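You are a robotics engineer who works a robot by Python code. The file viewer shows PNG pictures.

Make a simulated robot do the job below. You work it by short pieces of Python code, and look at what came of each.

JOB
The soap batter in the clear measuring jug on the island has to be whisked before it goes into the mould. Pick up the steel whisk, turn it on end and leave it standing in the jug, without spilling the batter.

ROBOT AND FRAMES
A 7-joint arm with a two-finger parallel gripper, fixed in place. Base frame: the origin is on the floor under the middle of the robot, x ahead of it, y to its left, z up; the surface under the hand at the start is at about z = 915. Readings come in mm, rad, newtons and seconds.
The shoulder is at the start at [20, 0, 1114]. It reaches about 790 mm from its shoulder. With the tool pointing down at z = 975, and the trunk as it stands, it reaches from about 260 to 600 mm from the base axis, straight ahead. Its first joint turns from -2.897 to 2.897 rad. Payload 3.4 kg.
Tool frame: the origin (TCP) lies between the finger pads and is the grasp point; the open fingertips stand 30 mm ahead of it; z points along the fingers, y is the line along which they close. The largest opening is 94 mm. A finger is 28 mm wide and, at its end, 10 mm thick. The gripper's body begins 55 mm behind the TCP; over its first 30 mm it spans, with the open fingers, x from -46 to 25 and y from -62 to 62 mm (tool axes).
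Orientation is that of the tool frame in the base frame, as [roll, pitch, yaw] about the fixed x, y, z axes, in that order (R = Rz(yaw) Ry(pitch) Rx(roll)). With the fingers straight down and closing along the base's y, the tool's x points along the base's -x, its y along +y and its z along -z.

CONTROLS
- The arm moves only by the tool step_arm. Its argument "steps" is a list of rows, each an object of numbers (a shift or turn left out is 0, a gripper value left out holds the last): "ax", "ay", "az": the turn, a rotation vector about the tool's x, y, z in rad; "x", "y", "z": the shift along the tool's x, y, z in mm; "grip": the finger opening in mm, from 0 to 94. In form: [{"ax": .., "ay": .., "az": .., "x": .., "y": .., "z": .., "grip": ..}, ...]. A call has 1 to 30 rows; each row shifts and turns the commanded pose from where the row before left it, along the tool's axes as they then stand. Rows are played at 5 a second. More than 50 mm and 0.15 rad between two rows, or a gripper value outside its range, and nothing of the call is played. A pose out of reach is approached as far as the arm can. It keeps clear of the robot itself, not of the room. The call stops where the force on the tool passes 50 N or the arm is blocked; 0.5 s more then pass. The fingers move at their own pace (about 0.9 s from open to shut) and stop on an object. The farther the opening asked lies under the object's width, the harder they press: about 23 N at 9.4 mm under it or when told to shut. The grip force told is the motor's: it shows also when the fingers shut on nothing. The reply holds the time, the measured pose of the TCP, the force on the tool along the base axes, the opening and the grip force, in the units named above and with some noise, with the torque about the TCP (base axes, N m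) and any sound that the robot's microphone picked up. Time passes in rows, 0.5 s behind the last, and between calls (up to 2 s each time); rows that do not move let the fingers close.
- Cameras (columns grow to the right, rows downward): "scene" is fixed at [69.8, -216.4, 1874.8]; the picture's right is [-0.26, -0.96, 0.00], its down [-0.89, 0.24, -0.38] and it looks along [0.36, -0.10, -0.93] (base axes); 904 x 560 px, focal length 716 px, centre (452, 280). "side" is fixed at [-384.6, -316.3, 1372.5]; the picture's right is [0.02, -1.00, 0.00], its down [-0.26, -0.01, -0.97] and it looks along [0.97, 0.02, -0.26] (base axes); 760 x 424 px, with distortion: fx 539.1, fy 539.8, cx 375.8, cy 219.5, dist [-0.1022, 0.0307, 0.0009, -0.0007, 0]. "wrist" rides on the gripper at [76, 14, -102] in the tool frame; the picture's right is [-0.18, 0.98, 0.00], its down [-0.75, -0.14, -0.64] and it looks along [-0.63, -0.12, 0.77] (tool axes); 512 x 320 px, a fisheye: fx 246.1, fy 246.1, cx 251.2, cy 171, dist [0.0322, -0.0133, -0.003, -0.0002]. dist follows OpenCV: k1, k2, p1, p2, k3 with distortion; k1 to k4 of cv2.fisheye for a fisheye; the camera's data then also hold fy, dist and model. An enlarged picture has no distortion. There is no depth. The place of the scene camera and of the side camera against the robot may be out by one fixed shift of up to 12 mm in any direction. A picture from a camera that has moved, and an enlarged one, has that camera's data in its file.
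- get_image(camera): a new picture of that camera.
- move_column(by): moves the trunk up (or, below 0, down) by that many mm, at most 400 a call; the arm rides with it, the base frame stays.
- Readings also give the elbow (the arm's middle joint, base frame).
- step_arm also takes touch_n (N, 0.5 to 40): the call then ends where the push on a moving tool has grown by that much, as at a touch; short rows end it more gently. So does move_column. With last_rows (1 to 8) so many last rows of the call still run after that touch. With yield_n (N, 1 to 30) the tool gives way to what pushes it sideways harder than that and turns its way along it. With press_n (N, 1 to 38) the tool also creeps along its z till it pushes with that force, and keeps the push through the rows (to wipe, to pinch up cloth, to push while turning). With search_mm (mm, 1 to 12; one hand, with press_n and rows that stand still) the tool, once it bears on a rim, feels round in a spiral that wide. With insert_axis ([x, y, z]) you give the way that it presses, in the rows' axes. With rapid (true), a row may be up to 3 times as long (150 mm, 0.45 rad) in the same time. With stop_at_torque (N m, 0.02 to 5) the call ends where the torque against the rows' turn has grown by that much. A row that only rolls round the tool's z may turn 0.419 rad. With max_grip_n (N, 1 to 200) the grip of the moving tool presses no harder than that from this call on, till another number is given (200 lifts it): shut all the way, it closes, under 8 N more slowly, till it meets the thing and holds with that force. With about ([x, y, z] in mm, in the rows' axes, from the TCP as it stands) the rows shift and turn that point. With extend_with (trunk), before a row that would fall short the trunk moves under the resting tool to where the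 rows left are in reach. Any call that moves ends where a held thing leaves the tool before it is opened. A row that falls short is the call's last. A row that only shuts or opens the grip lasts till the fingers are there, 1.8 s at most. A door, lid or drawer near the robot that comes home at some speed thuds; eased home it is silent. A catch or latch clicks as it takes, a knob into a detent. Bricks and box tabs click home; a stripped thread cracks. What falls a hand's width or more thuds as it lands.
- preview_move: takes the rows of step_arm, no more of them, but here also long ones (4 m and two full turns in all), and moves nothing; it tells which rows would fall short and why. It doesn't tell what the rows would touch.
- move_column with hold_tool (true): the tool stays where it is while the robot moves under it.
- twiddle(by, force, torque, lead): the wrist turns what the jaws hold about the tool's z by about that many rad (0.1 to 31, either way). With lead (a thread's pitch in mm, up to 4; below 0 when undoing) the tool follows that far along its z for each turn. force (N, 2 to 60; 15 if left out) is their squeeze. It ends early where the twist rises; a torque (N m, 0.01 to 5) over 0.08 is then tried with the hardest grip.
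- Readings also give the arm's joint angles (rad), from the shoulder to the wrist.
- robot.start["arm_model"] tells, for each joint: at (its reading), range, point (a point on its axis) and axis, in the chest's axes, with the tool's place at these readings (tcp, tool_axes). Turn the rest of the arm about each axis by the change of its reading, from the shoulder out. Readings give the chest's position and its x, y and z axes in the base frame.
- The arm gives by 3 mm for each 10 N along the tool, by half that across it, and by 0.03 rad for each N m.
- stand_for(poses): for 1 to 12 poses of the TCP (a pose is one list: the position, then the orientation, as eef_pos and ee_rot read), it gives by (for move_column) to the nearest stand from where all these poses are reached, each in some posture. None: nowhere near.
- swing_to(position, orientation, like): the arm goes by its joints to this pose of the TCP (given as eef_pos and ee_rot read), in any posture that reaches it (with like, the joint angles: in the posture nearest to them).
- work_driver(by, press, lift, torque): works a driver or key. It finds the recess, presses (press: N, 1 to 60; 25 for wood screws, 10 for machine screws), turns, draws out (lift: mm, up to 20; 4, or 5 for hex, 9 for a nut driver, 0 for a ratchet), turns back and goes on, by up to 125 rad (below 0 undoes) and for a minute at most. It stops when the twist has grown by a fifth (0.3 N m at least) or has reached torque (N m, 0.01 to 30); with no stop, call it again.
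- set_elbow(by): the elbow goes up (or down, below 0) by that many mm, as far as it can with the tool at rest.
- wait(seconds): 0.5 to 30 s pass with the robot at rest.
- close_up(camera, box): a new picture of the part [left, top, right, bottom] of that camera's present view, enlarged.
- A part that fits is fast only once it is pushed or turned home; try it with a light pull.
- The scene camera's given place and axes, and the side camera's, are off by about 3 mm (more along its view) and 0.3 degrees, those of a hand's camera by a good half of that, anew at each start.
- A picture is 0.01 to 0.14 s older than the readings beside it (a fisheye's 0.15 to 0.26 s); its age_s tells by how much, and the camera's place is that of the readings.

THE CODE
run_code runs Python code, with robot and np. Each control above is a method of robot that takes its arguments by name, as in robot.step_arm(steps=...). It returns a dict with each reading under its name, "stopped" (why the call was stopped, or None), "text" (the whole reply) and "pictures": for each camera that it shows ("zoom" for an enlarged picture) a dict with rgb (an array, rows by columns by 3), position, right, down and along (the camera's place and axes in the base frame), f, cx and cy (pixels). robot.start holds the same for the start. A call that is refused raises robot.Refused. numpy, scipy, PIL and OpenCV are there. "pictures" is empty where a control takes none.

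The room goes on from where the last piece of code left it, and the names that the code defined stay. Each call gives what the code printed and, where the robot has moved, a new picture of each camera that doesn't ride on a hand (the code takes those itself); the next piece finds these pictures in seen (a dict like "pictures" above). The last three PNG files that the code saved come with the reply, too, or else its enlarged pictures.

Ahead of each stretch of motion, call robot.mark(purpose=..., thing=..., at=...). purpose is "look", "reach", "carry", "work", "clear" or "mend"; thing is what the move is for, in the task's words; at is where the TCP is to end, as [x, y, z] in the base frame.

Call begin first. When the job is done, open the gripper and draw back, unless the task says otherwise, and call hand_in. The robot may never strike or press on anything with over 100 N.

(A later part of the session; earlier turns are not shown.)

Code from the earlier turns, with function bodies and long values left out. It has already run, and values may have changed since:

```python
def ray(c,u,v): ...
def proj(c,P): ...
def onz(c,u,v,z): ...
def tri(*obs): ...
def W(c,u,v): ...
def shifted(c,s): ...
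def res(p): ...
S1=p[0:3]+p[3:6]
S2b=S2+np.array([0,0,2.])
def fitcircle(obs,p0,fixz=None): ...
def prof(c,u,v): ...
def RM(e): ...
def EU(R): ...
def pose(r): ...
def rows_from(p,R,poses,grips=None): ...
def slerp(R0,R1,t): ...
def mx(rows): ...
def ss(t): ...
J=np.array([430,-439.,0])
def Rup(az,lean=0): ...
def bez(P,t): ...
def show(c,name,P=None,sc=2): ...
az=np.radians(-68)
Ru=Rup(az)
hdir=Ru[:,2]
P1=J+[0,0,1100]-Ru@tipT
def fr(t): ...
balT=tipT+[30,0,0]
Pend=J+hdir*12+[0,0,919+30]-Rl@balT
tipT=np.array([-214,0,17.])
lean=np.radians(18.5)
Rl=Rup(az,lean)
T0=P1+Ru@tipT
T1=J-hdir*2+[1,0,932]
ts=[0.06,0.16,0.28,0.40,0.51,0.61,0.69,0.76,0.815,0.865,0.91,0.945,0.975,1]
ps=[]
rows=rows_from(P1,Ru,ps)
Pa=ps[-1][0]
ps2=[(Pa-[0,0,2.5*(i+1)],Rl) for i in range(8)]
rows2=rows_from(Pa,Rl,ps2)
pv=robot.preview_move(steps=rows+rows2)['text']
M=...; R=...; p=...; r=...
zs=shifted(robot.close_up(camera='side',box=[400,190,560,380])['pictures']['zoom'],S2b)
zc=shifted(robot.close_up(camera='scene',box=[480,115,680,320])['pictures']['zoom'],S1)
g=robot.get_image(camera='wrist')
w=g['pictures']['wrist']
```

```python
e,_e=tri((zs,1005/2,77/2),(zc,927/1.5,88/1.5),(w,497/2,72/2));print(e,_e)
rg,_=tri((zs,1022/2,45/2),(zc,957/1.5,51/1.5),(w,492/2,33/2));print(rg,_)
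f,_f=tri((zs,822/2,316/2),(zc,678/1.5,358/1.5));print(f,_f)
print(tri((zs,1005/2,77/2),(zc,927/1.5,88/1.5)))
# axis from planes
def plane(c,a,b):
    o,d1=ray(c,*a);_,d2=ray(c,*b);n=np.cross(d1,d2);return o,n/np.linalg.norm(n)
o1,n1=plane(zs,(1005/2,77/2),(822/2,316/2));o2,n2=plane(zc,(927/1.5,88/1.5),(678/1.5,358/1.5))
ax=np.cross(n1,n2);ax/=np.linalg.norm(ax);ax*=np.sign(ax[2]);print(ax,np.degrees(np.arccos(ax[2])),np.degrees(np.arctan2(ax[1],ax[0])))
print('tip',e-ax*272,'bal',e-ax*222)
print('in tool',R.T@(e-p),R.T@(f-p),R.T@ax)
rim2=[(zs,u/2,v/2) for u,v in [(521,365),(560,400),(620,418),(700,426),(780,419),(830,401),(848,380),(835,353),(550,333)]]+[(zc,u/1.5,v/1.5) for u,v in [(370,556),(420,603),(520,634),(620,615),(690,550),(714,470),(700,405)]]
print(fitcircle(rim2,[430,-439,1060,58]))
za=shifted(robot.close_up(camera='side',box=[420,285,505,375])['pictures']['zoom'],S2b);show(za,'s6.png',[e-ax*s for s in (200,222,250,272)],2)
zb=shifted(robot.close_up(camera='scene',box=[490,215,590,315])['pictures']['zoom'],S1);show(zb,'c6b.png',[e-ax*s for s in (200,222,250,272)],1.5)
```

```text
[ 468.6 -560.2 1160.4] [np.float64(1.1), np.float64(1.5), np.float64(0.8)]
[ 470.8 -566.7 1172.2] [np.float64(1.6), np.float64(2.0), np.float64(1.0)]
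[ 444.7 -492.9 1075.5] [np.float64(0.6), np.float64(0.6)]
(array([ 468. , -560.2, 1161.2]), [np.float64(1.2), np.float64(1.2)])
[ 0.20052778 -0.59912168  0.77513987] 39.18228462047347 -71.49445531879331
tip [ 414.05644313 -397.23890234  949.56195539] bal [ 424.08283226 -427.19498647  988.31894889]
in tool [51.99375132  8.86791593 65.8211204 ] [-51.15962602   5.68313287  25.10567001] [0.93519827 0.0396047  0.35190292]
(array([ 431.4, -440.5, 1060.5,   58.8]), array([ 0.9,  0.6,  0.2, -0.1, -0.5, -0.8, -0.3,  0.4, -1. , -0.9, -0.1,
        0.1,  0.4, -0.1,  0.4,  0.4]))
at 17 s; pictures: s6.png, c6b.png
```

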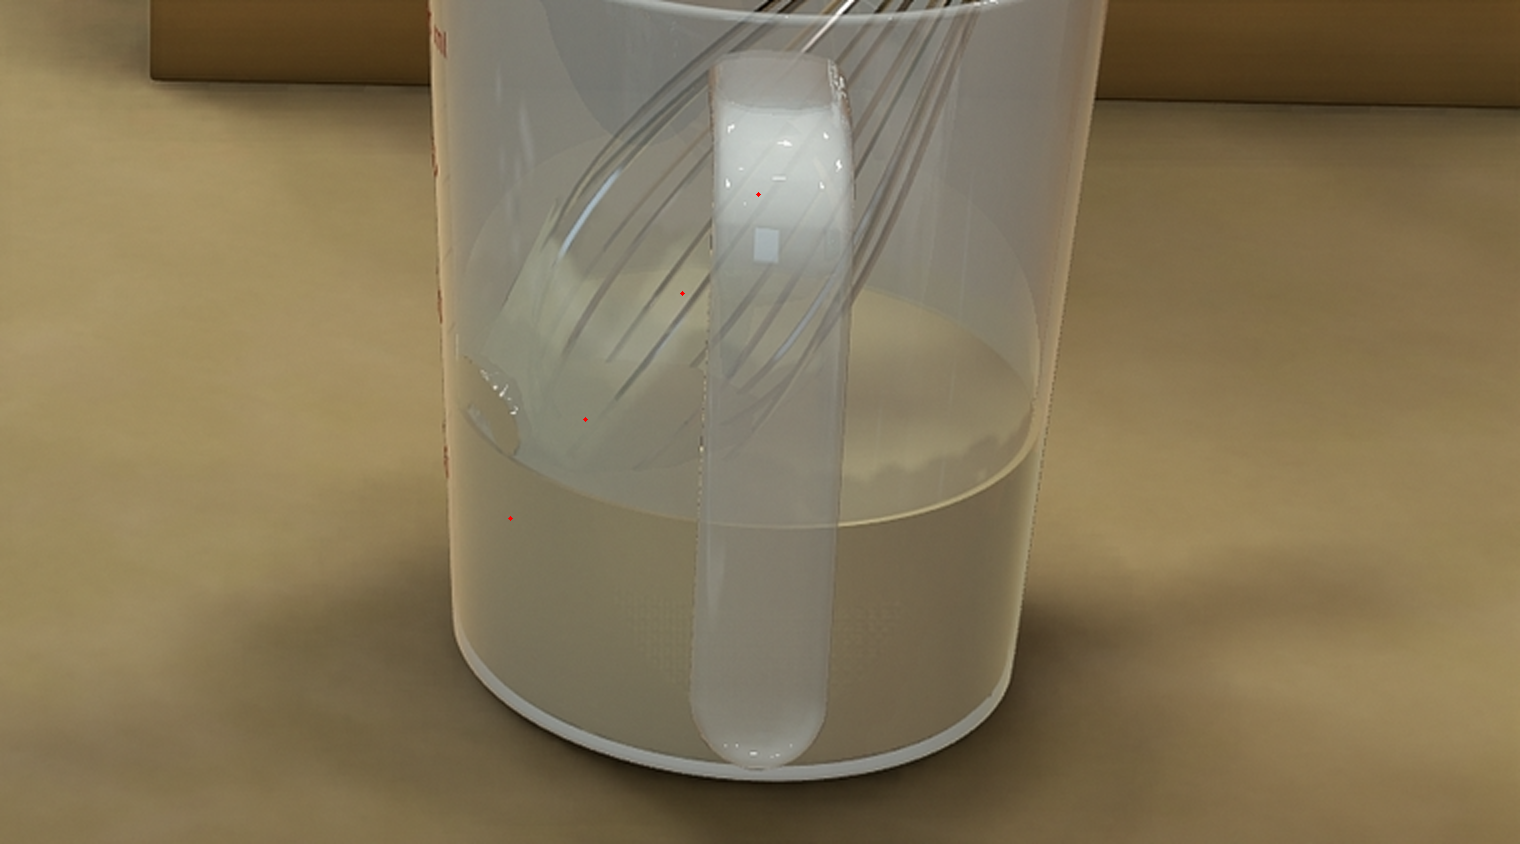

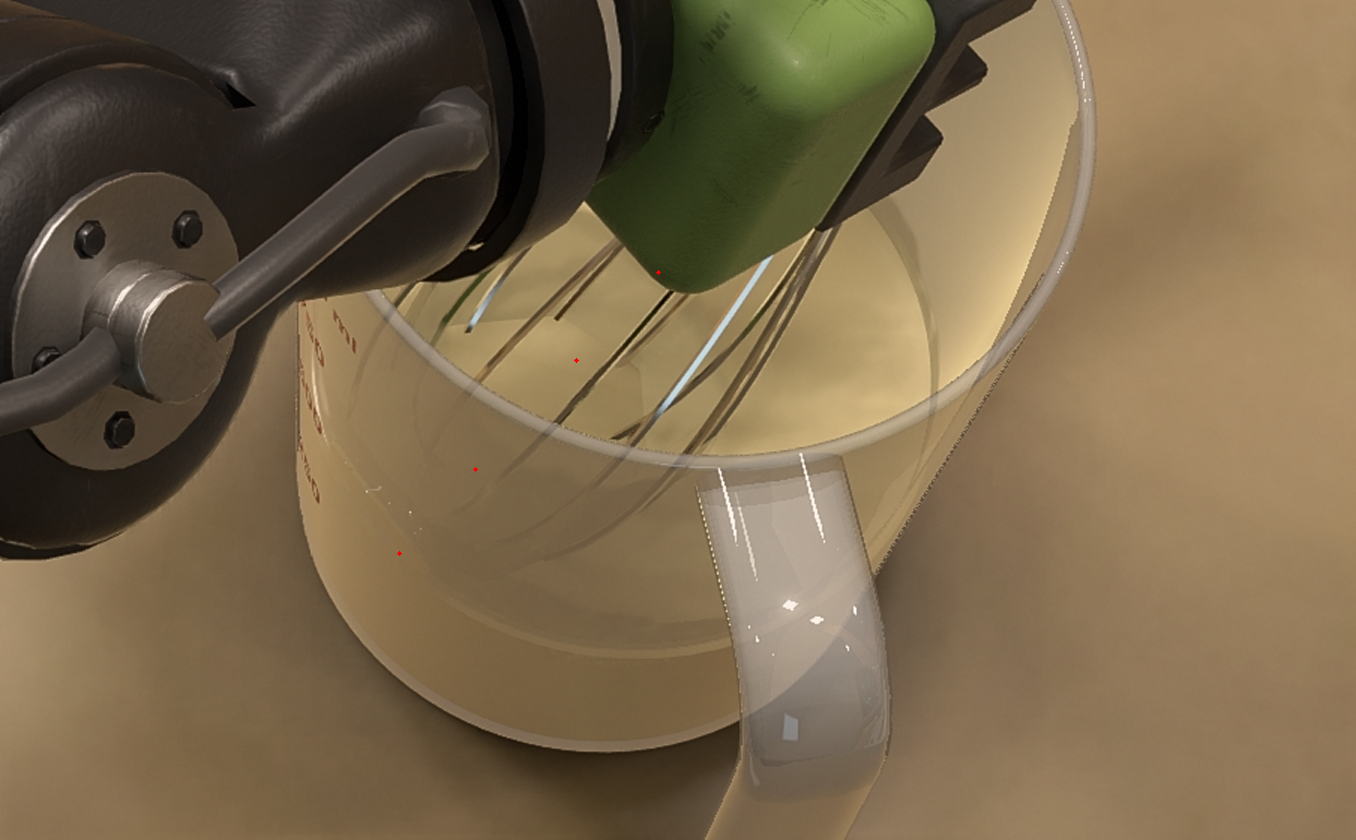

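```python
pc,Rc=pose(r)
pc2=pc-Rc[:,2]*10
robot.mark(purpose='mend',thing='steel whisk',at=[float(v) for v in pc2])
r=robot.step_arm(steps=[{'z':-4},{'z':-4,'grip':56},{'z':-2},{}]);print(r['text']);pc=pc2
zs=shifted(robot.close_up(camera='side',box=[400,190,560,380])['pictures']['zoom'],S2b);show(zs,'s7.png',None,2)
zc=shifted(robot.close_up(camera='scene',box=[480,115,680,320])['pictures']['zoom'],S1);show(zc,'c7b.png',None,1.5)
w=robot.get_image(camera='wrist')['pictures']['wrist'];show(w,'w7.png')
```

```text
time: 17.8
eef_pos: [443.4, -474.9, 1135.0]
ee_rot: [-3.14, -1.25, -1.183]
force: [-0.4, -0.8, -0.5]
wrist_torque: [0.02, 0.01, -0.01]
gripper_width: 55.6
grip_force: 0.1
joint angles: [0.255, 0.834, -0.71, 1.545, 0.178, -0.185, -2.492]
elbow: [260.0, -88.0, 1309.9]
joints allow a turn about the tool's z of: [6.283, -1.571]
trunk travel left (down, up): [-234.0, 152.0]
chest position: [1.8, -0.0, 1113.9]
chest axes: [[1.0, 0.0, -0.0016], [0.0, 1.0, 0.0003], [0.0016, -0.0003, 1.0]]
at 18 s; pictures: scene, side, s7.png, c7b.png, w7.png
```

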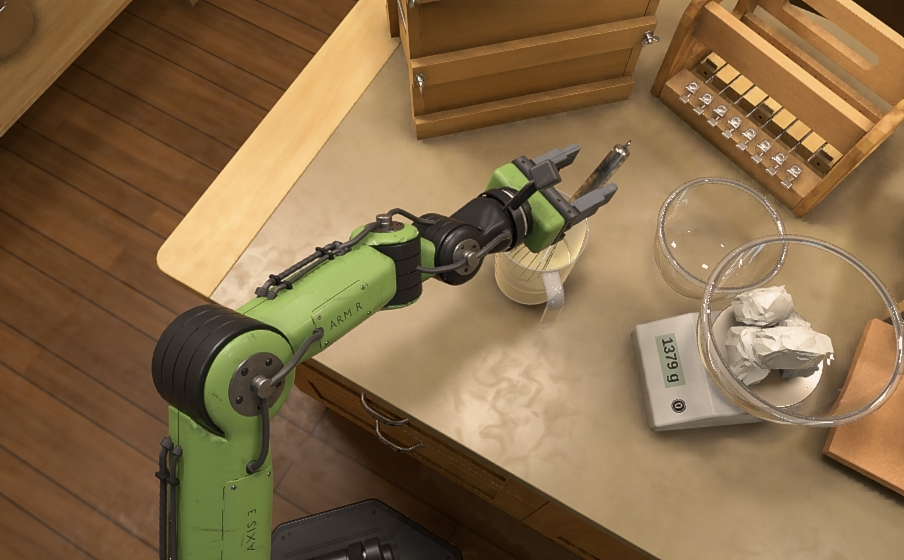

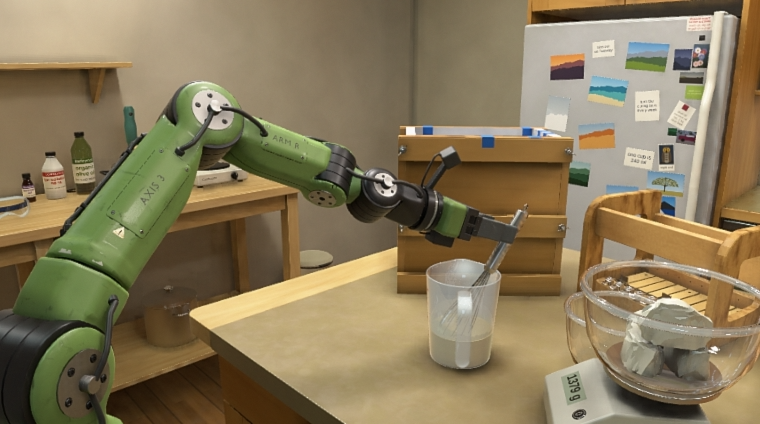

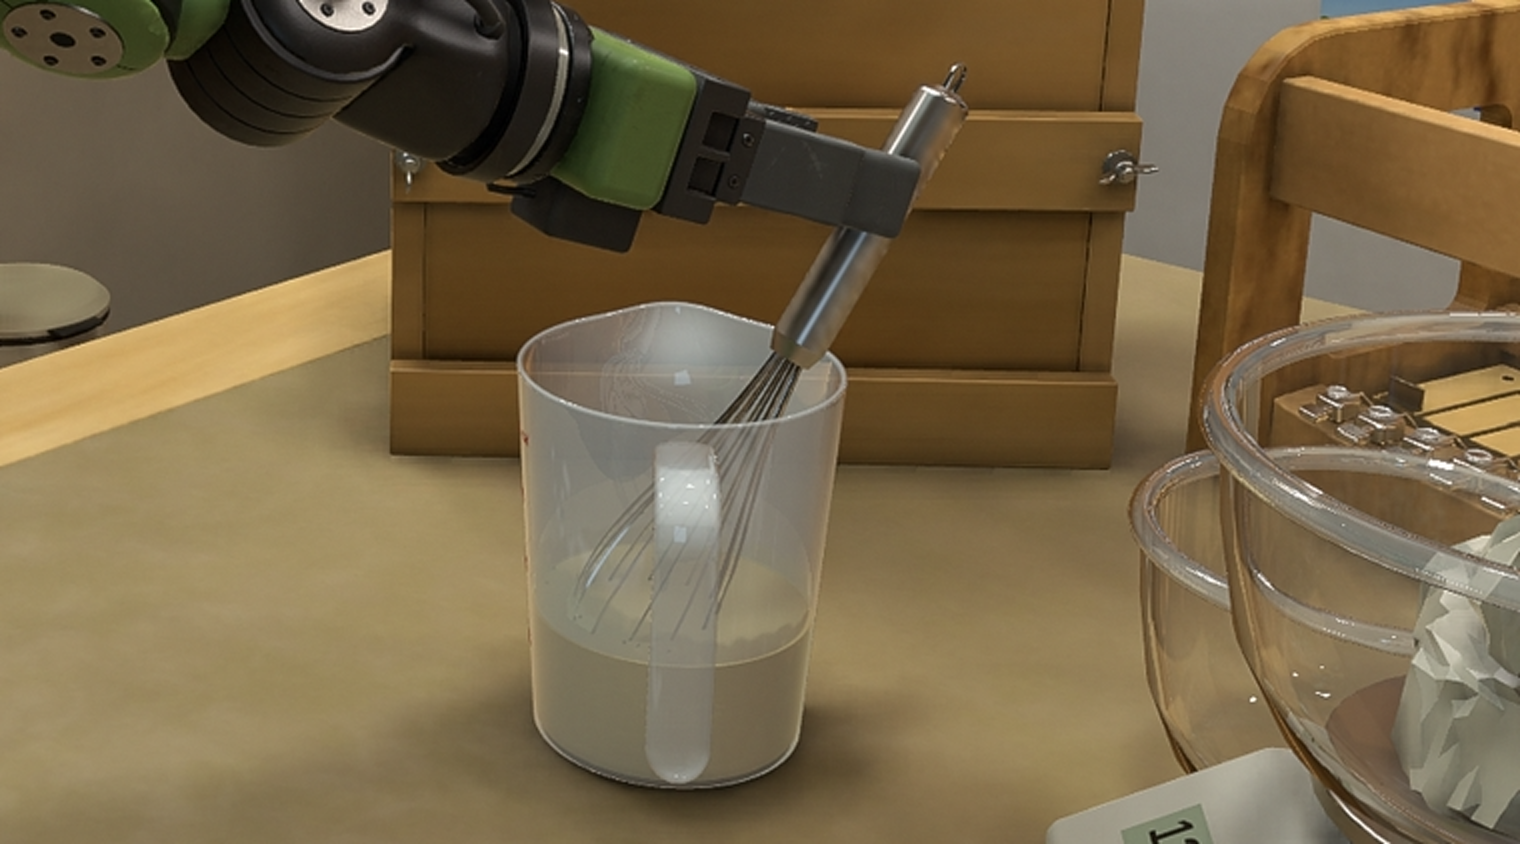

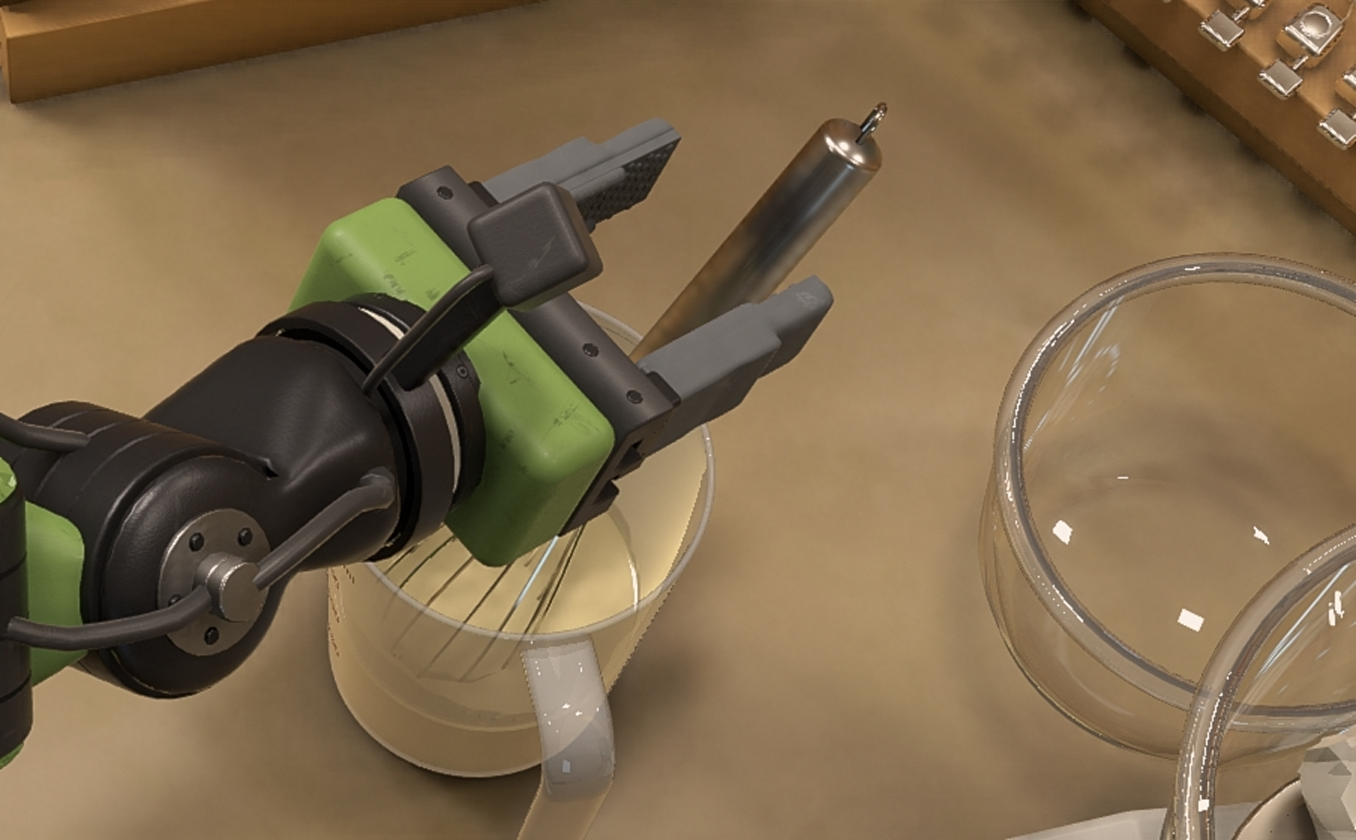

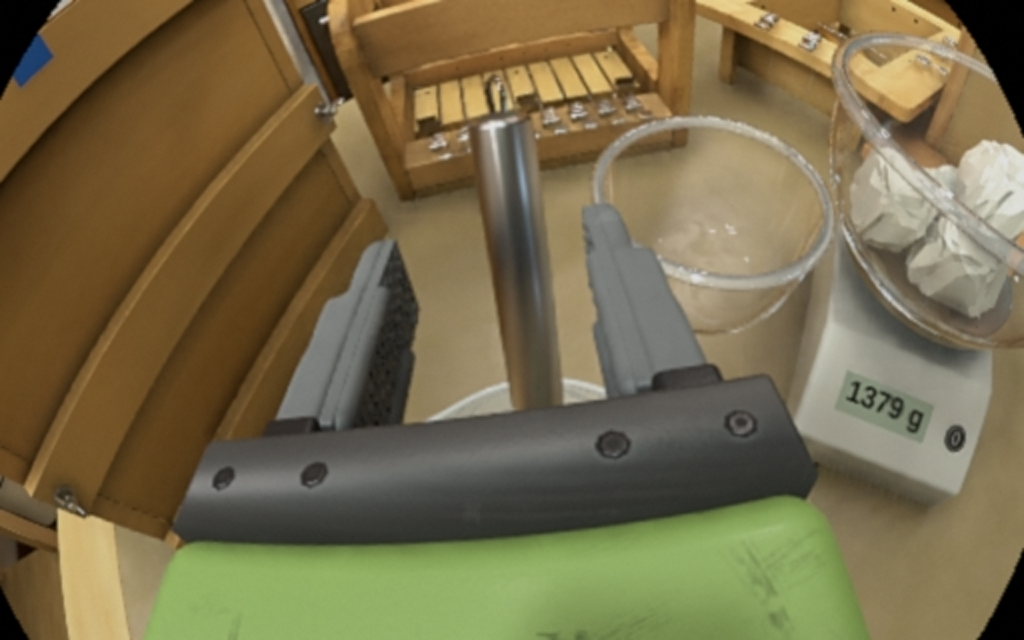

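```python
p,R=pose(r)
e,_e=tri((zs,947/2,96/2),(zc,856/1.5,143/1.5),(w,500/2,121/2));print(e,_e)
o1,n1=plane(zs,(947/2,96/2),(791/2,357/2));o2,n2=plane(zc,(856/1.5,143/1.5),(715/1.5,305/1.5));o3,n3=plane(w,(502/2,135/2),(535/2,400/2))
for nn in (n2,n3):
    ax=np.cross(n1,nn);ax/=np.linalg.norm(ax);ax*=np.sign(ax[2]);print(ax,np.degrees(np.arccos(ax[2])),np.degrees(np.arctan2(ax[1],ax[0])))
    print('tip',e-ax*272,'bal',e-ax*222,'ferrule',e-ax*111)
print('in tool',R.T@(e-p))
zs2=shifted(robot.close_up(camera='side',box=[400,190,560,380])['pictures']['zoom'],S2b);show(zs2,'s8.png',[e-ax*s for s in (0,111,222,272)],2)
za=shifted(robot.close_up(camera='side',box=[420,255,505,375])['pictures']['zoom'],S2b);show(za,'s9.png',[e-ax*s for s in (200,222,250,272)],2)
```

```text
[ 460.1 -536.8 1154.5] [np.float64(1.1), np.float64(1.6), np.float64(1.6)]
[ 0.13170947 -0.48525805  0.86439415] 30.186403432716055 -74.81454019826843
tip [ 424.27502497 -404.8098103   919.3847921 ] bal [ 430.86049832 -429.07271282  962.60449943] ferrule [ 445.48024916 -482.93635641 1058.55224972]
[ 0.14524433 -0.48847112  0.86040691] 30.637698435677486 -73.44042955266126
tip [ 420.59354174 -403.93585629  920.46932024] bal [ 427.85575833 -428.35941212  963.48966578] ferrule [ 443.97787916 -482.57970606 1058.99483289]
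in tool [38.56559428  8.03385673 54.21164159]
at 18 s; pictures: s8.png, s9.png
```

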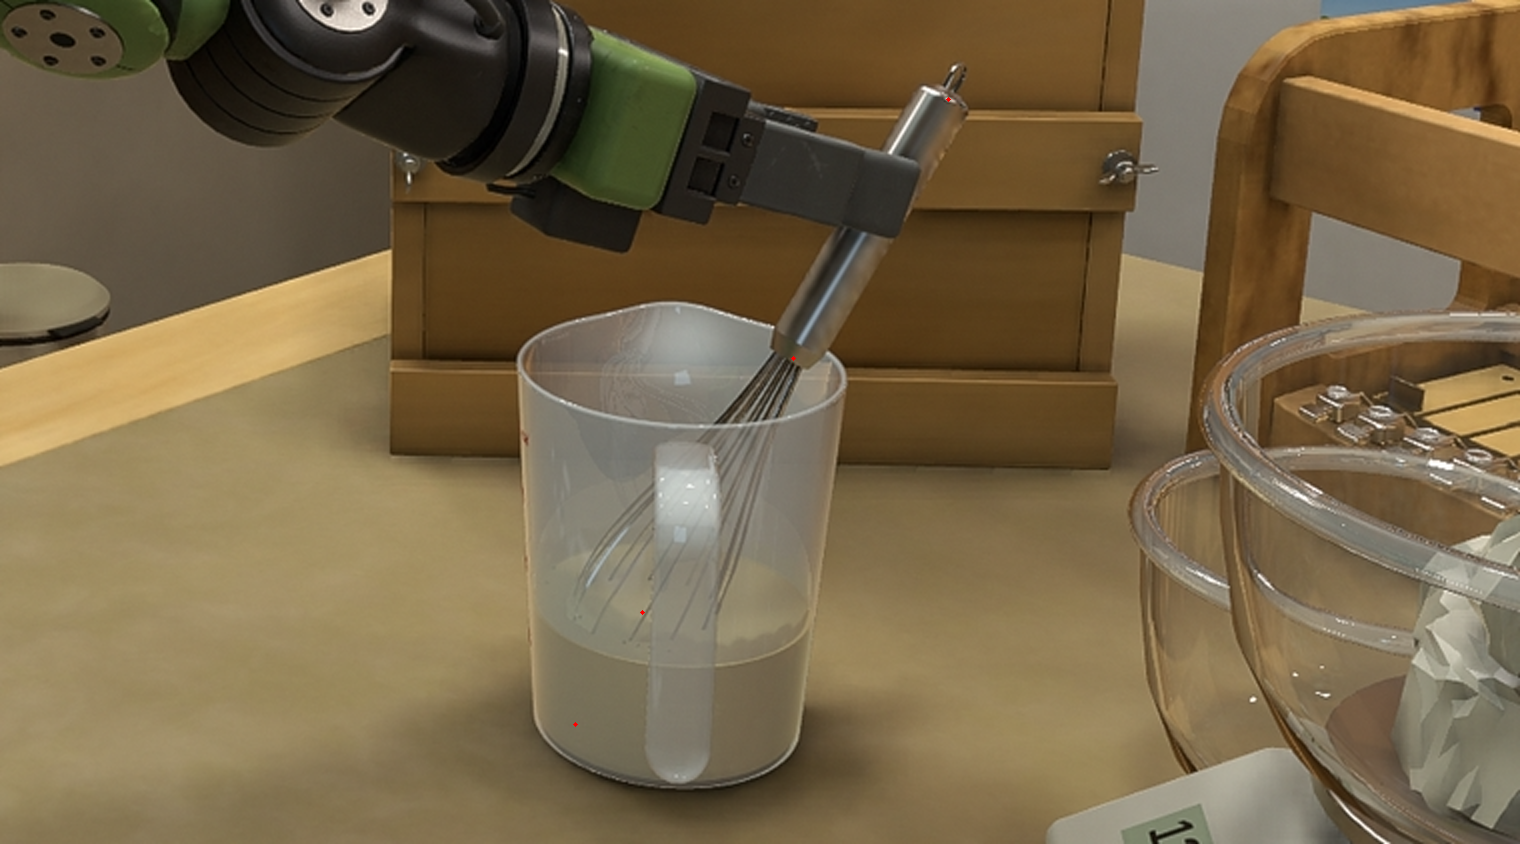

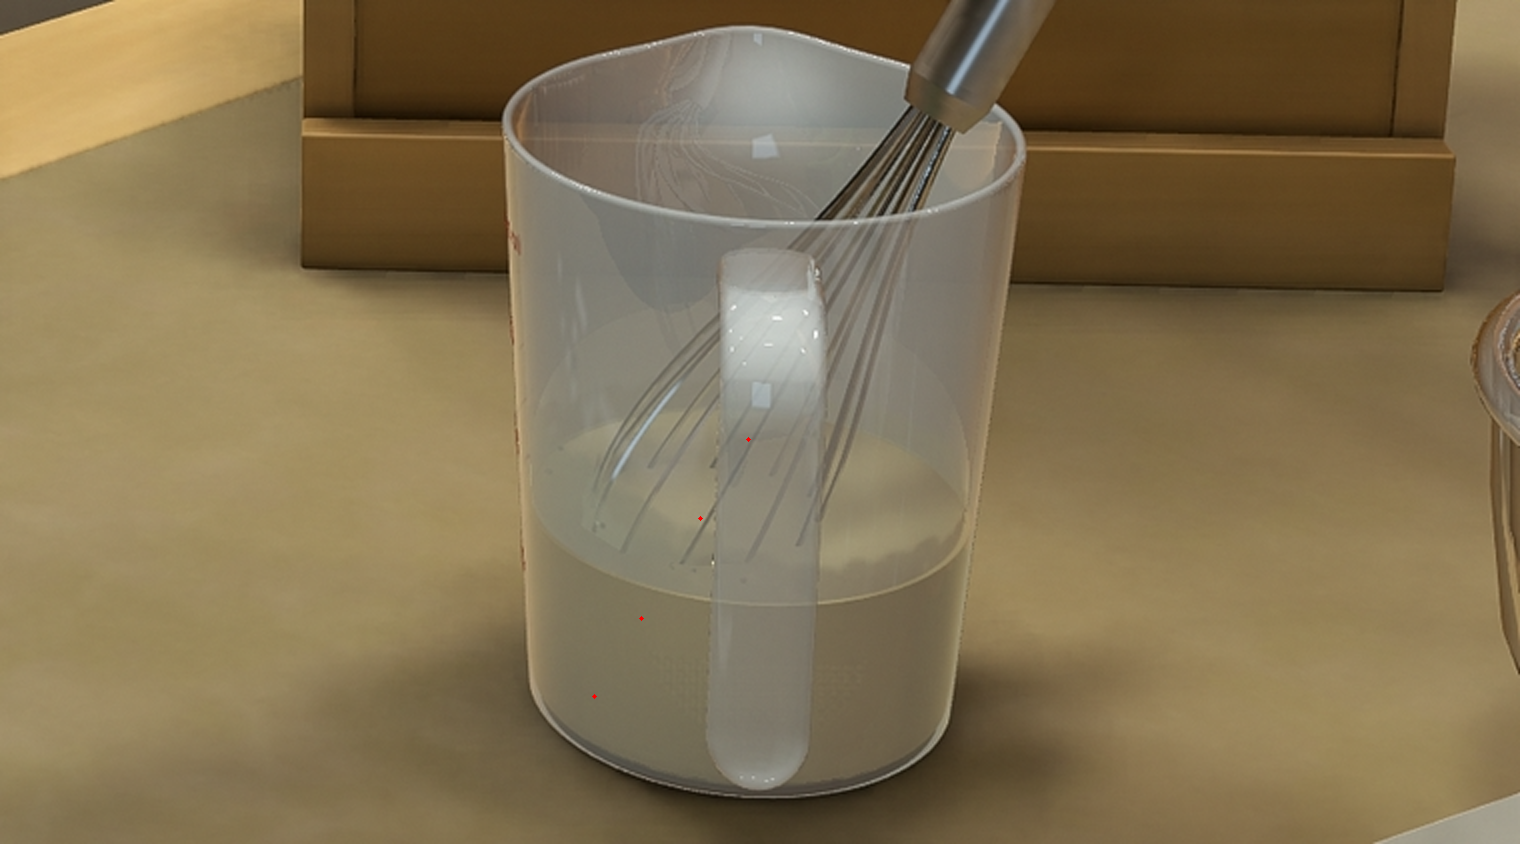

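```python
Pf=pc-Rc[:,2]*105+[0,0,35]
ps=[(pc+(Pf-pc)*t,Rc) for t in (0.12,0.33,0.58,0.8,0.94,1)]
rows=rows_from(pc,Rc,ps,[94]+[None]*5)
pv=robot.preview_move(steps=rows)['text'];print(pv)
if 'every row' in pv:
    robot.mark(purpose='clear',thing='steel whisk',at=[float(v) for v in Pf])
    r=robot.step_arm(steps=rows);print(r['text'])
zs2=shifted(robot.close_up(camera='side',box=[400,190,560,390])['pictures']['zoom'],S2b);show(zs2,'s10.png',[e],2)
zc2=shifted(robot.close_up(camera='scene',box=[440,125,680,345])['pictures']['zoom'],S1);show(zc2,'c10.png',[e],1.5)
```

```text
every row is in reach
time: 20.1
eef_pos: [405.1, -382.1, 1204.9]
ee_rot: [3.136, -1.249, -1.18]
force: [-0.2, 0.2, -0.5]
wrist_torque: [0.02, -0.01, 0.02]
gripper_width: 93.9
grip_force: 0.0
joint angles: [-0.049, 0.504, -0.778, 1.866, 0.346, -0.152, -2.564]
elbow: [198.1, -16.0, 1385.2]
joints allow a turn about the tool's z of: [5.585, -0.524]
trunk travel left (down, up): [-234.0, 152.0]
chest position: [2.1, -0.1, 1112.7]
chest axes: [[1.0, 0.0, -0.0014], [0.0, 1.0, -0.0001], [0.0014, 0.0001, 1.0]]
at 20 s; pictures: scene, side, s10.png, c10.png
```

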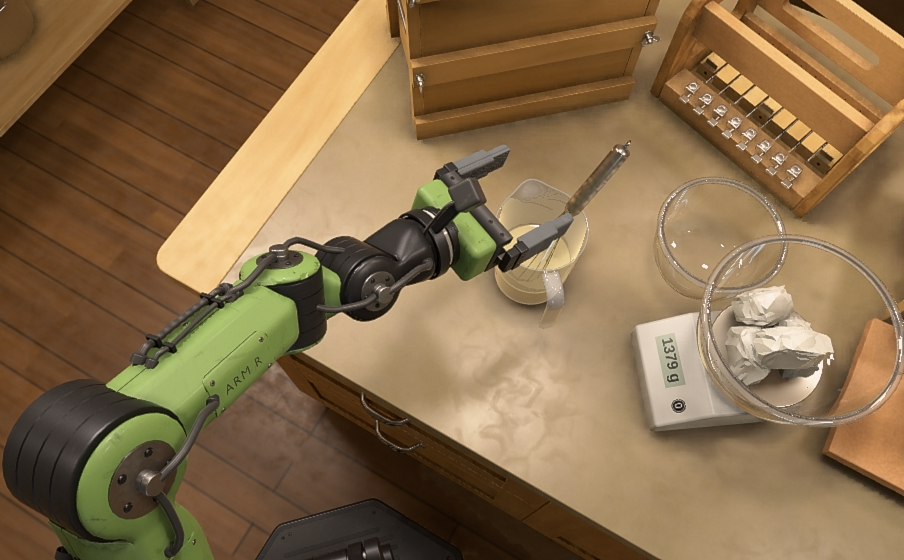

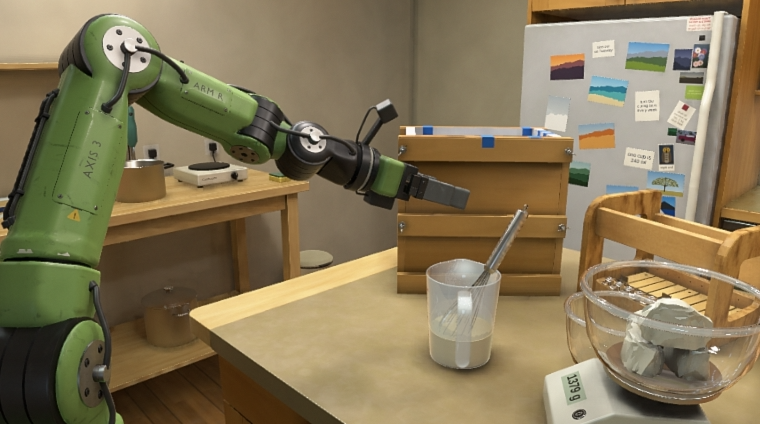

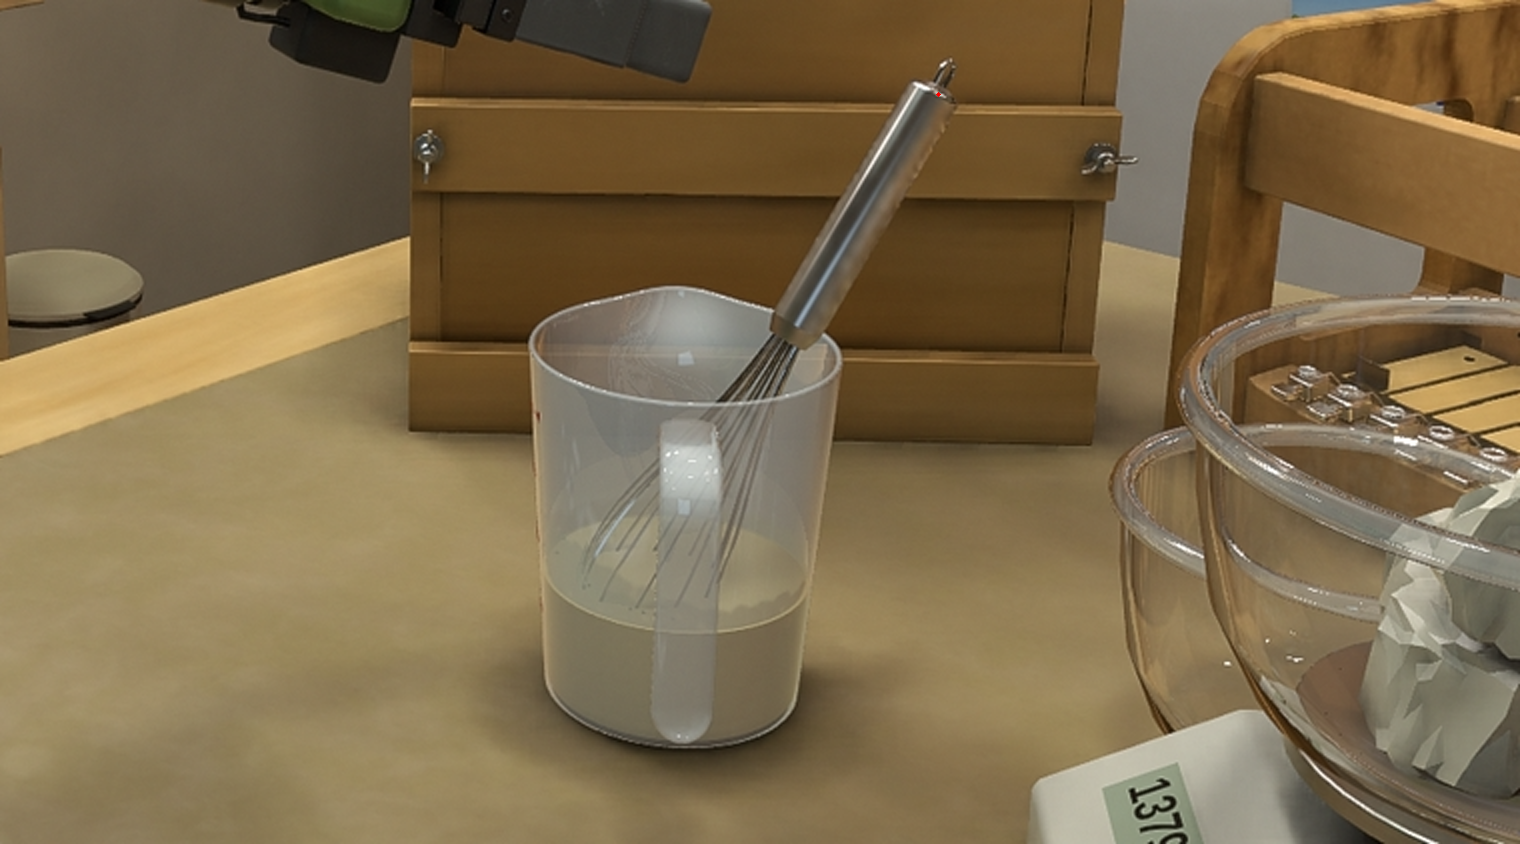

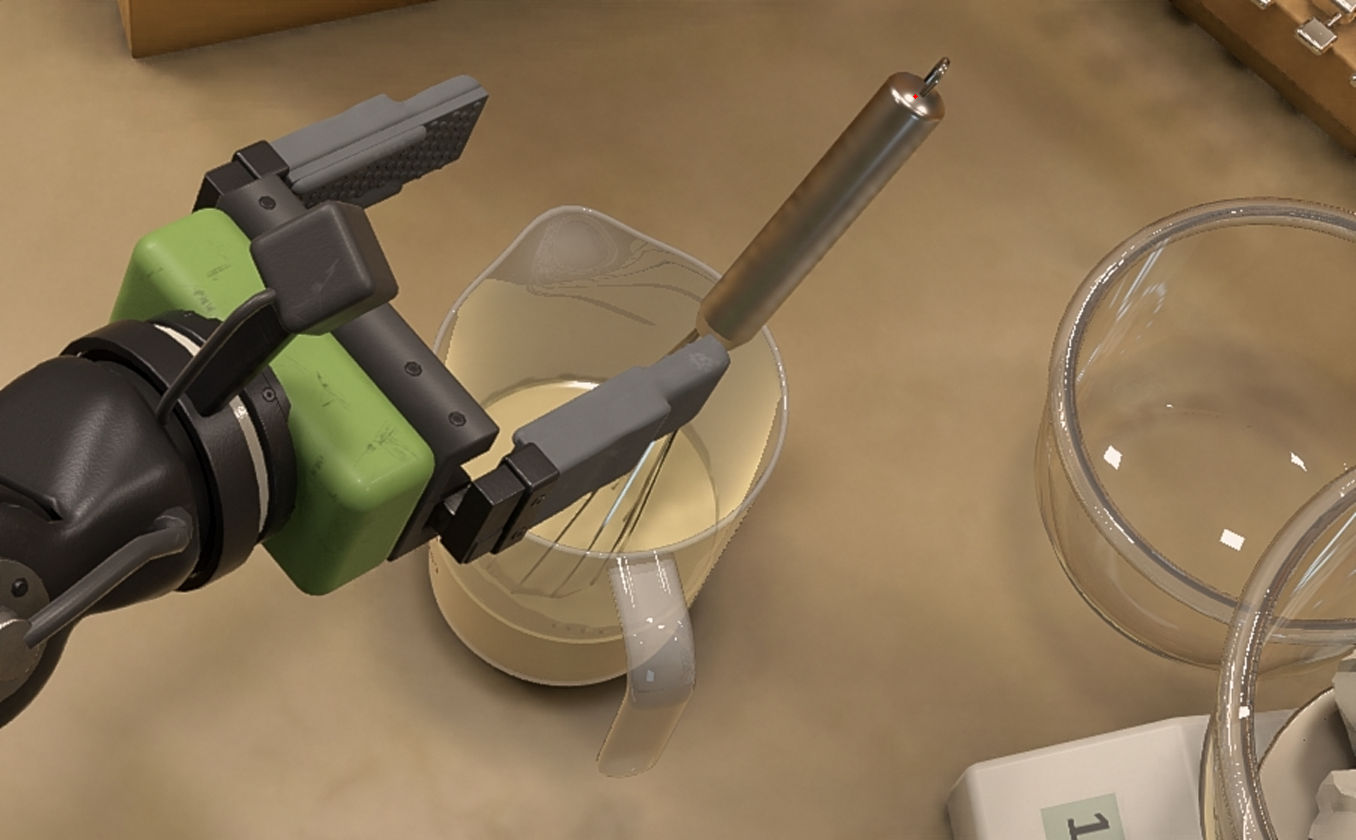

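Request:
hand_in()

```text
Handed in.
```

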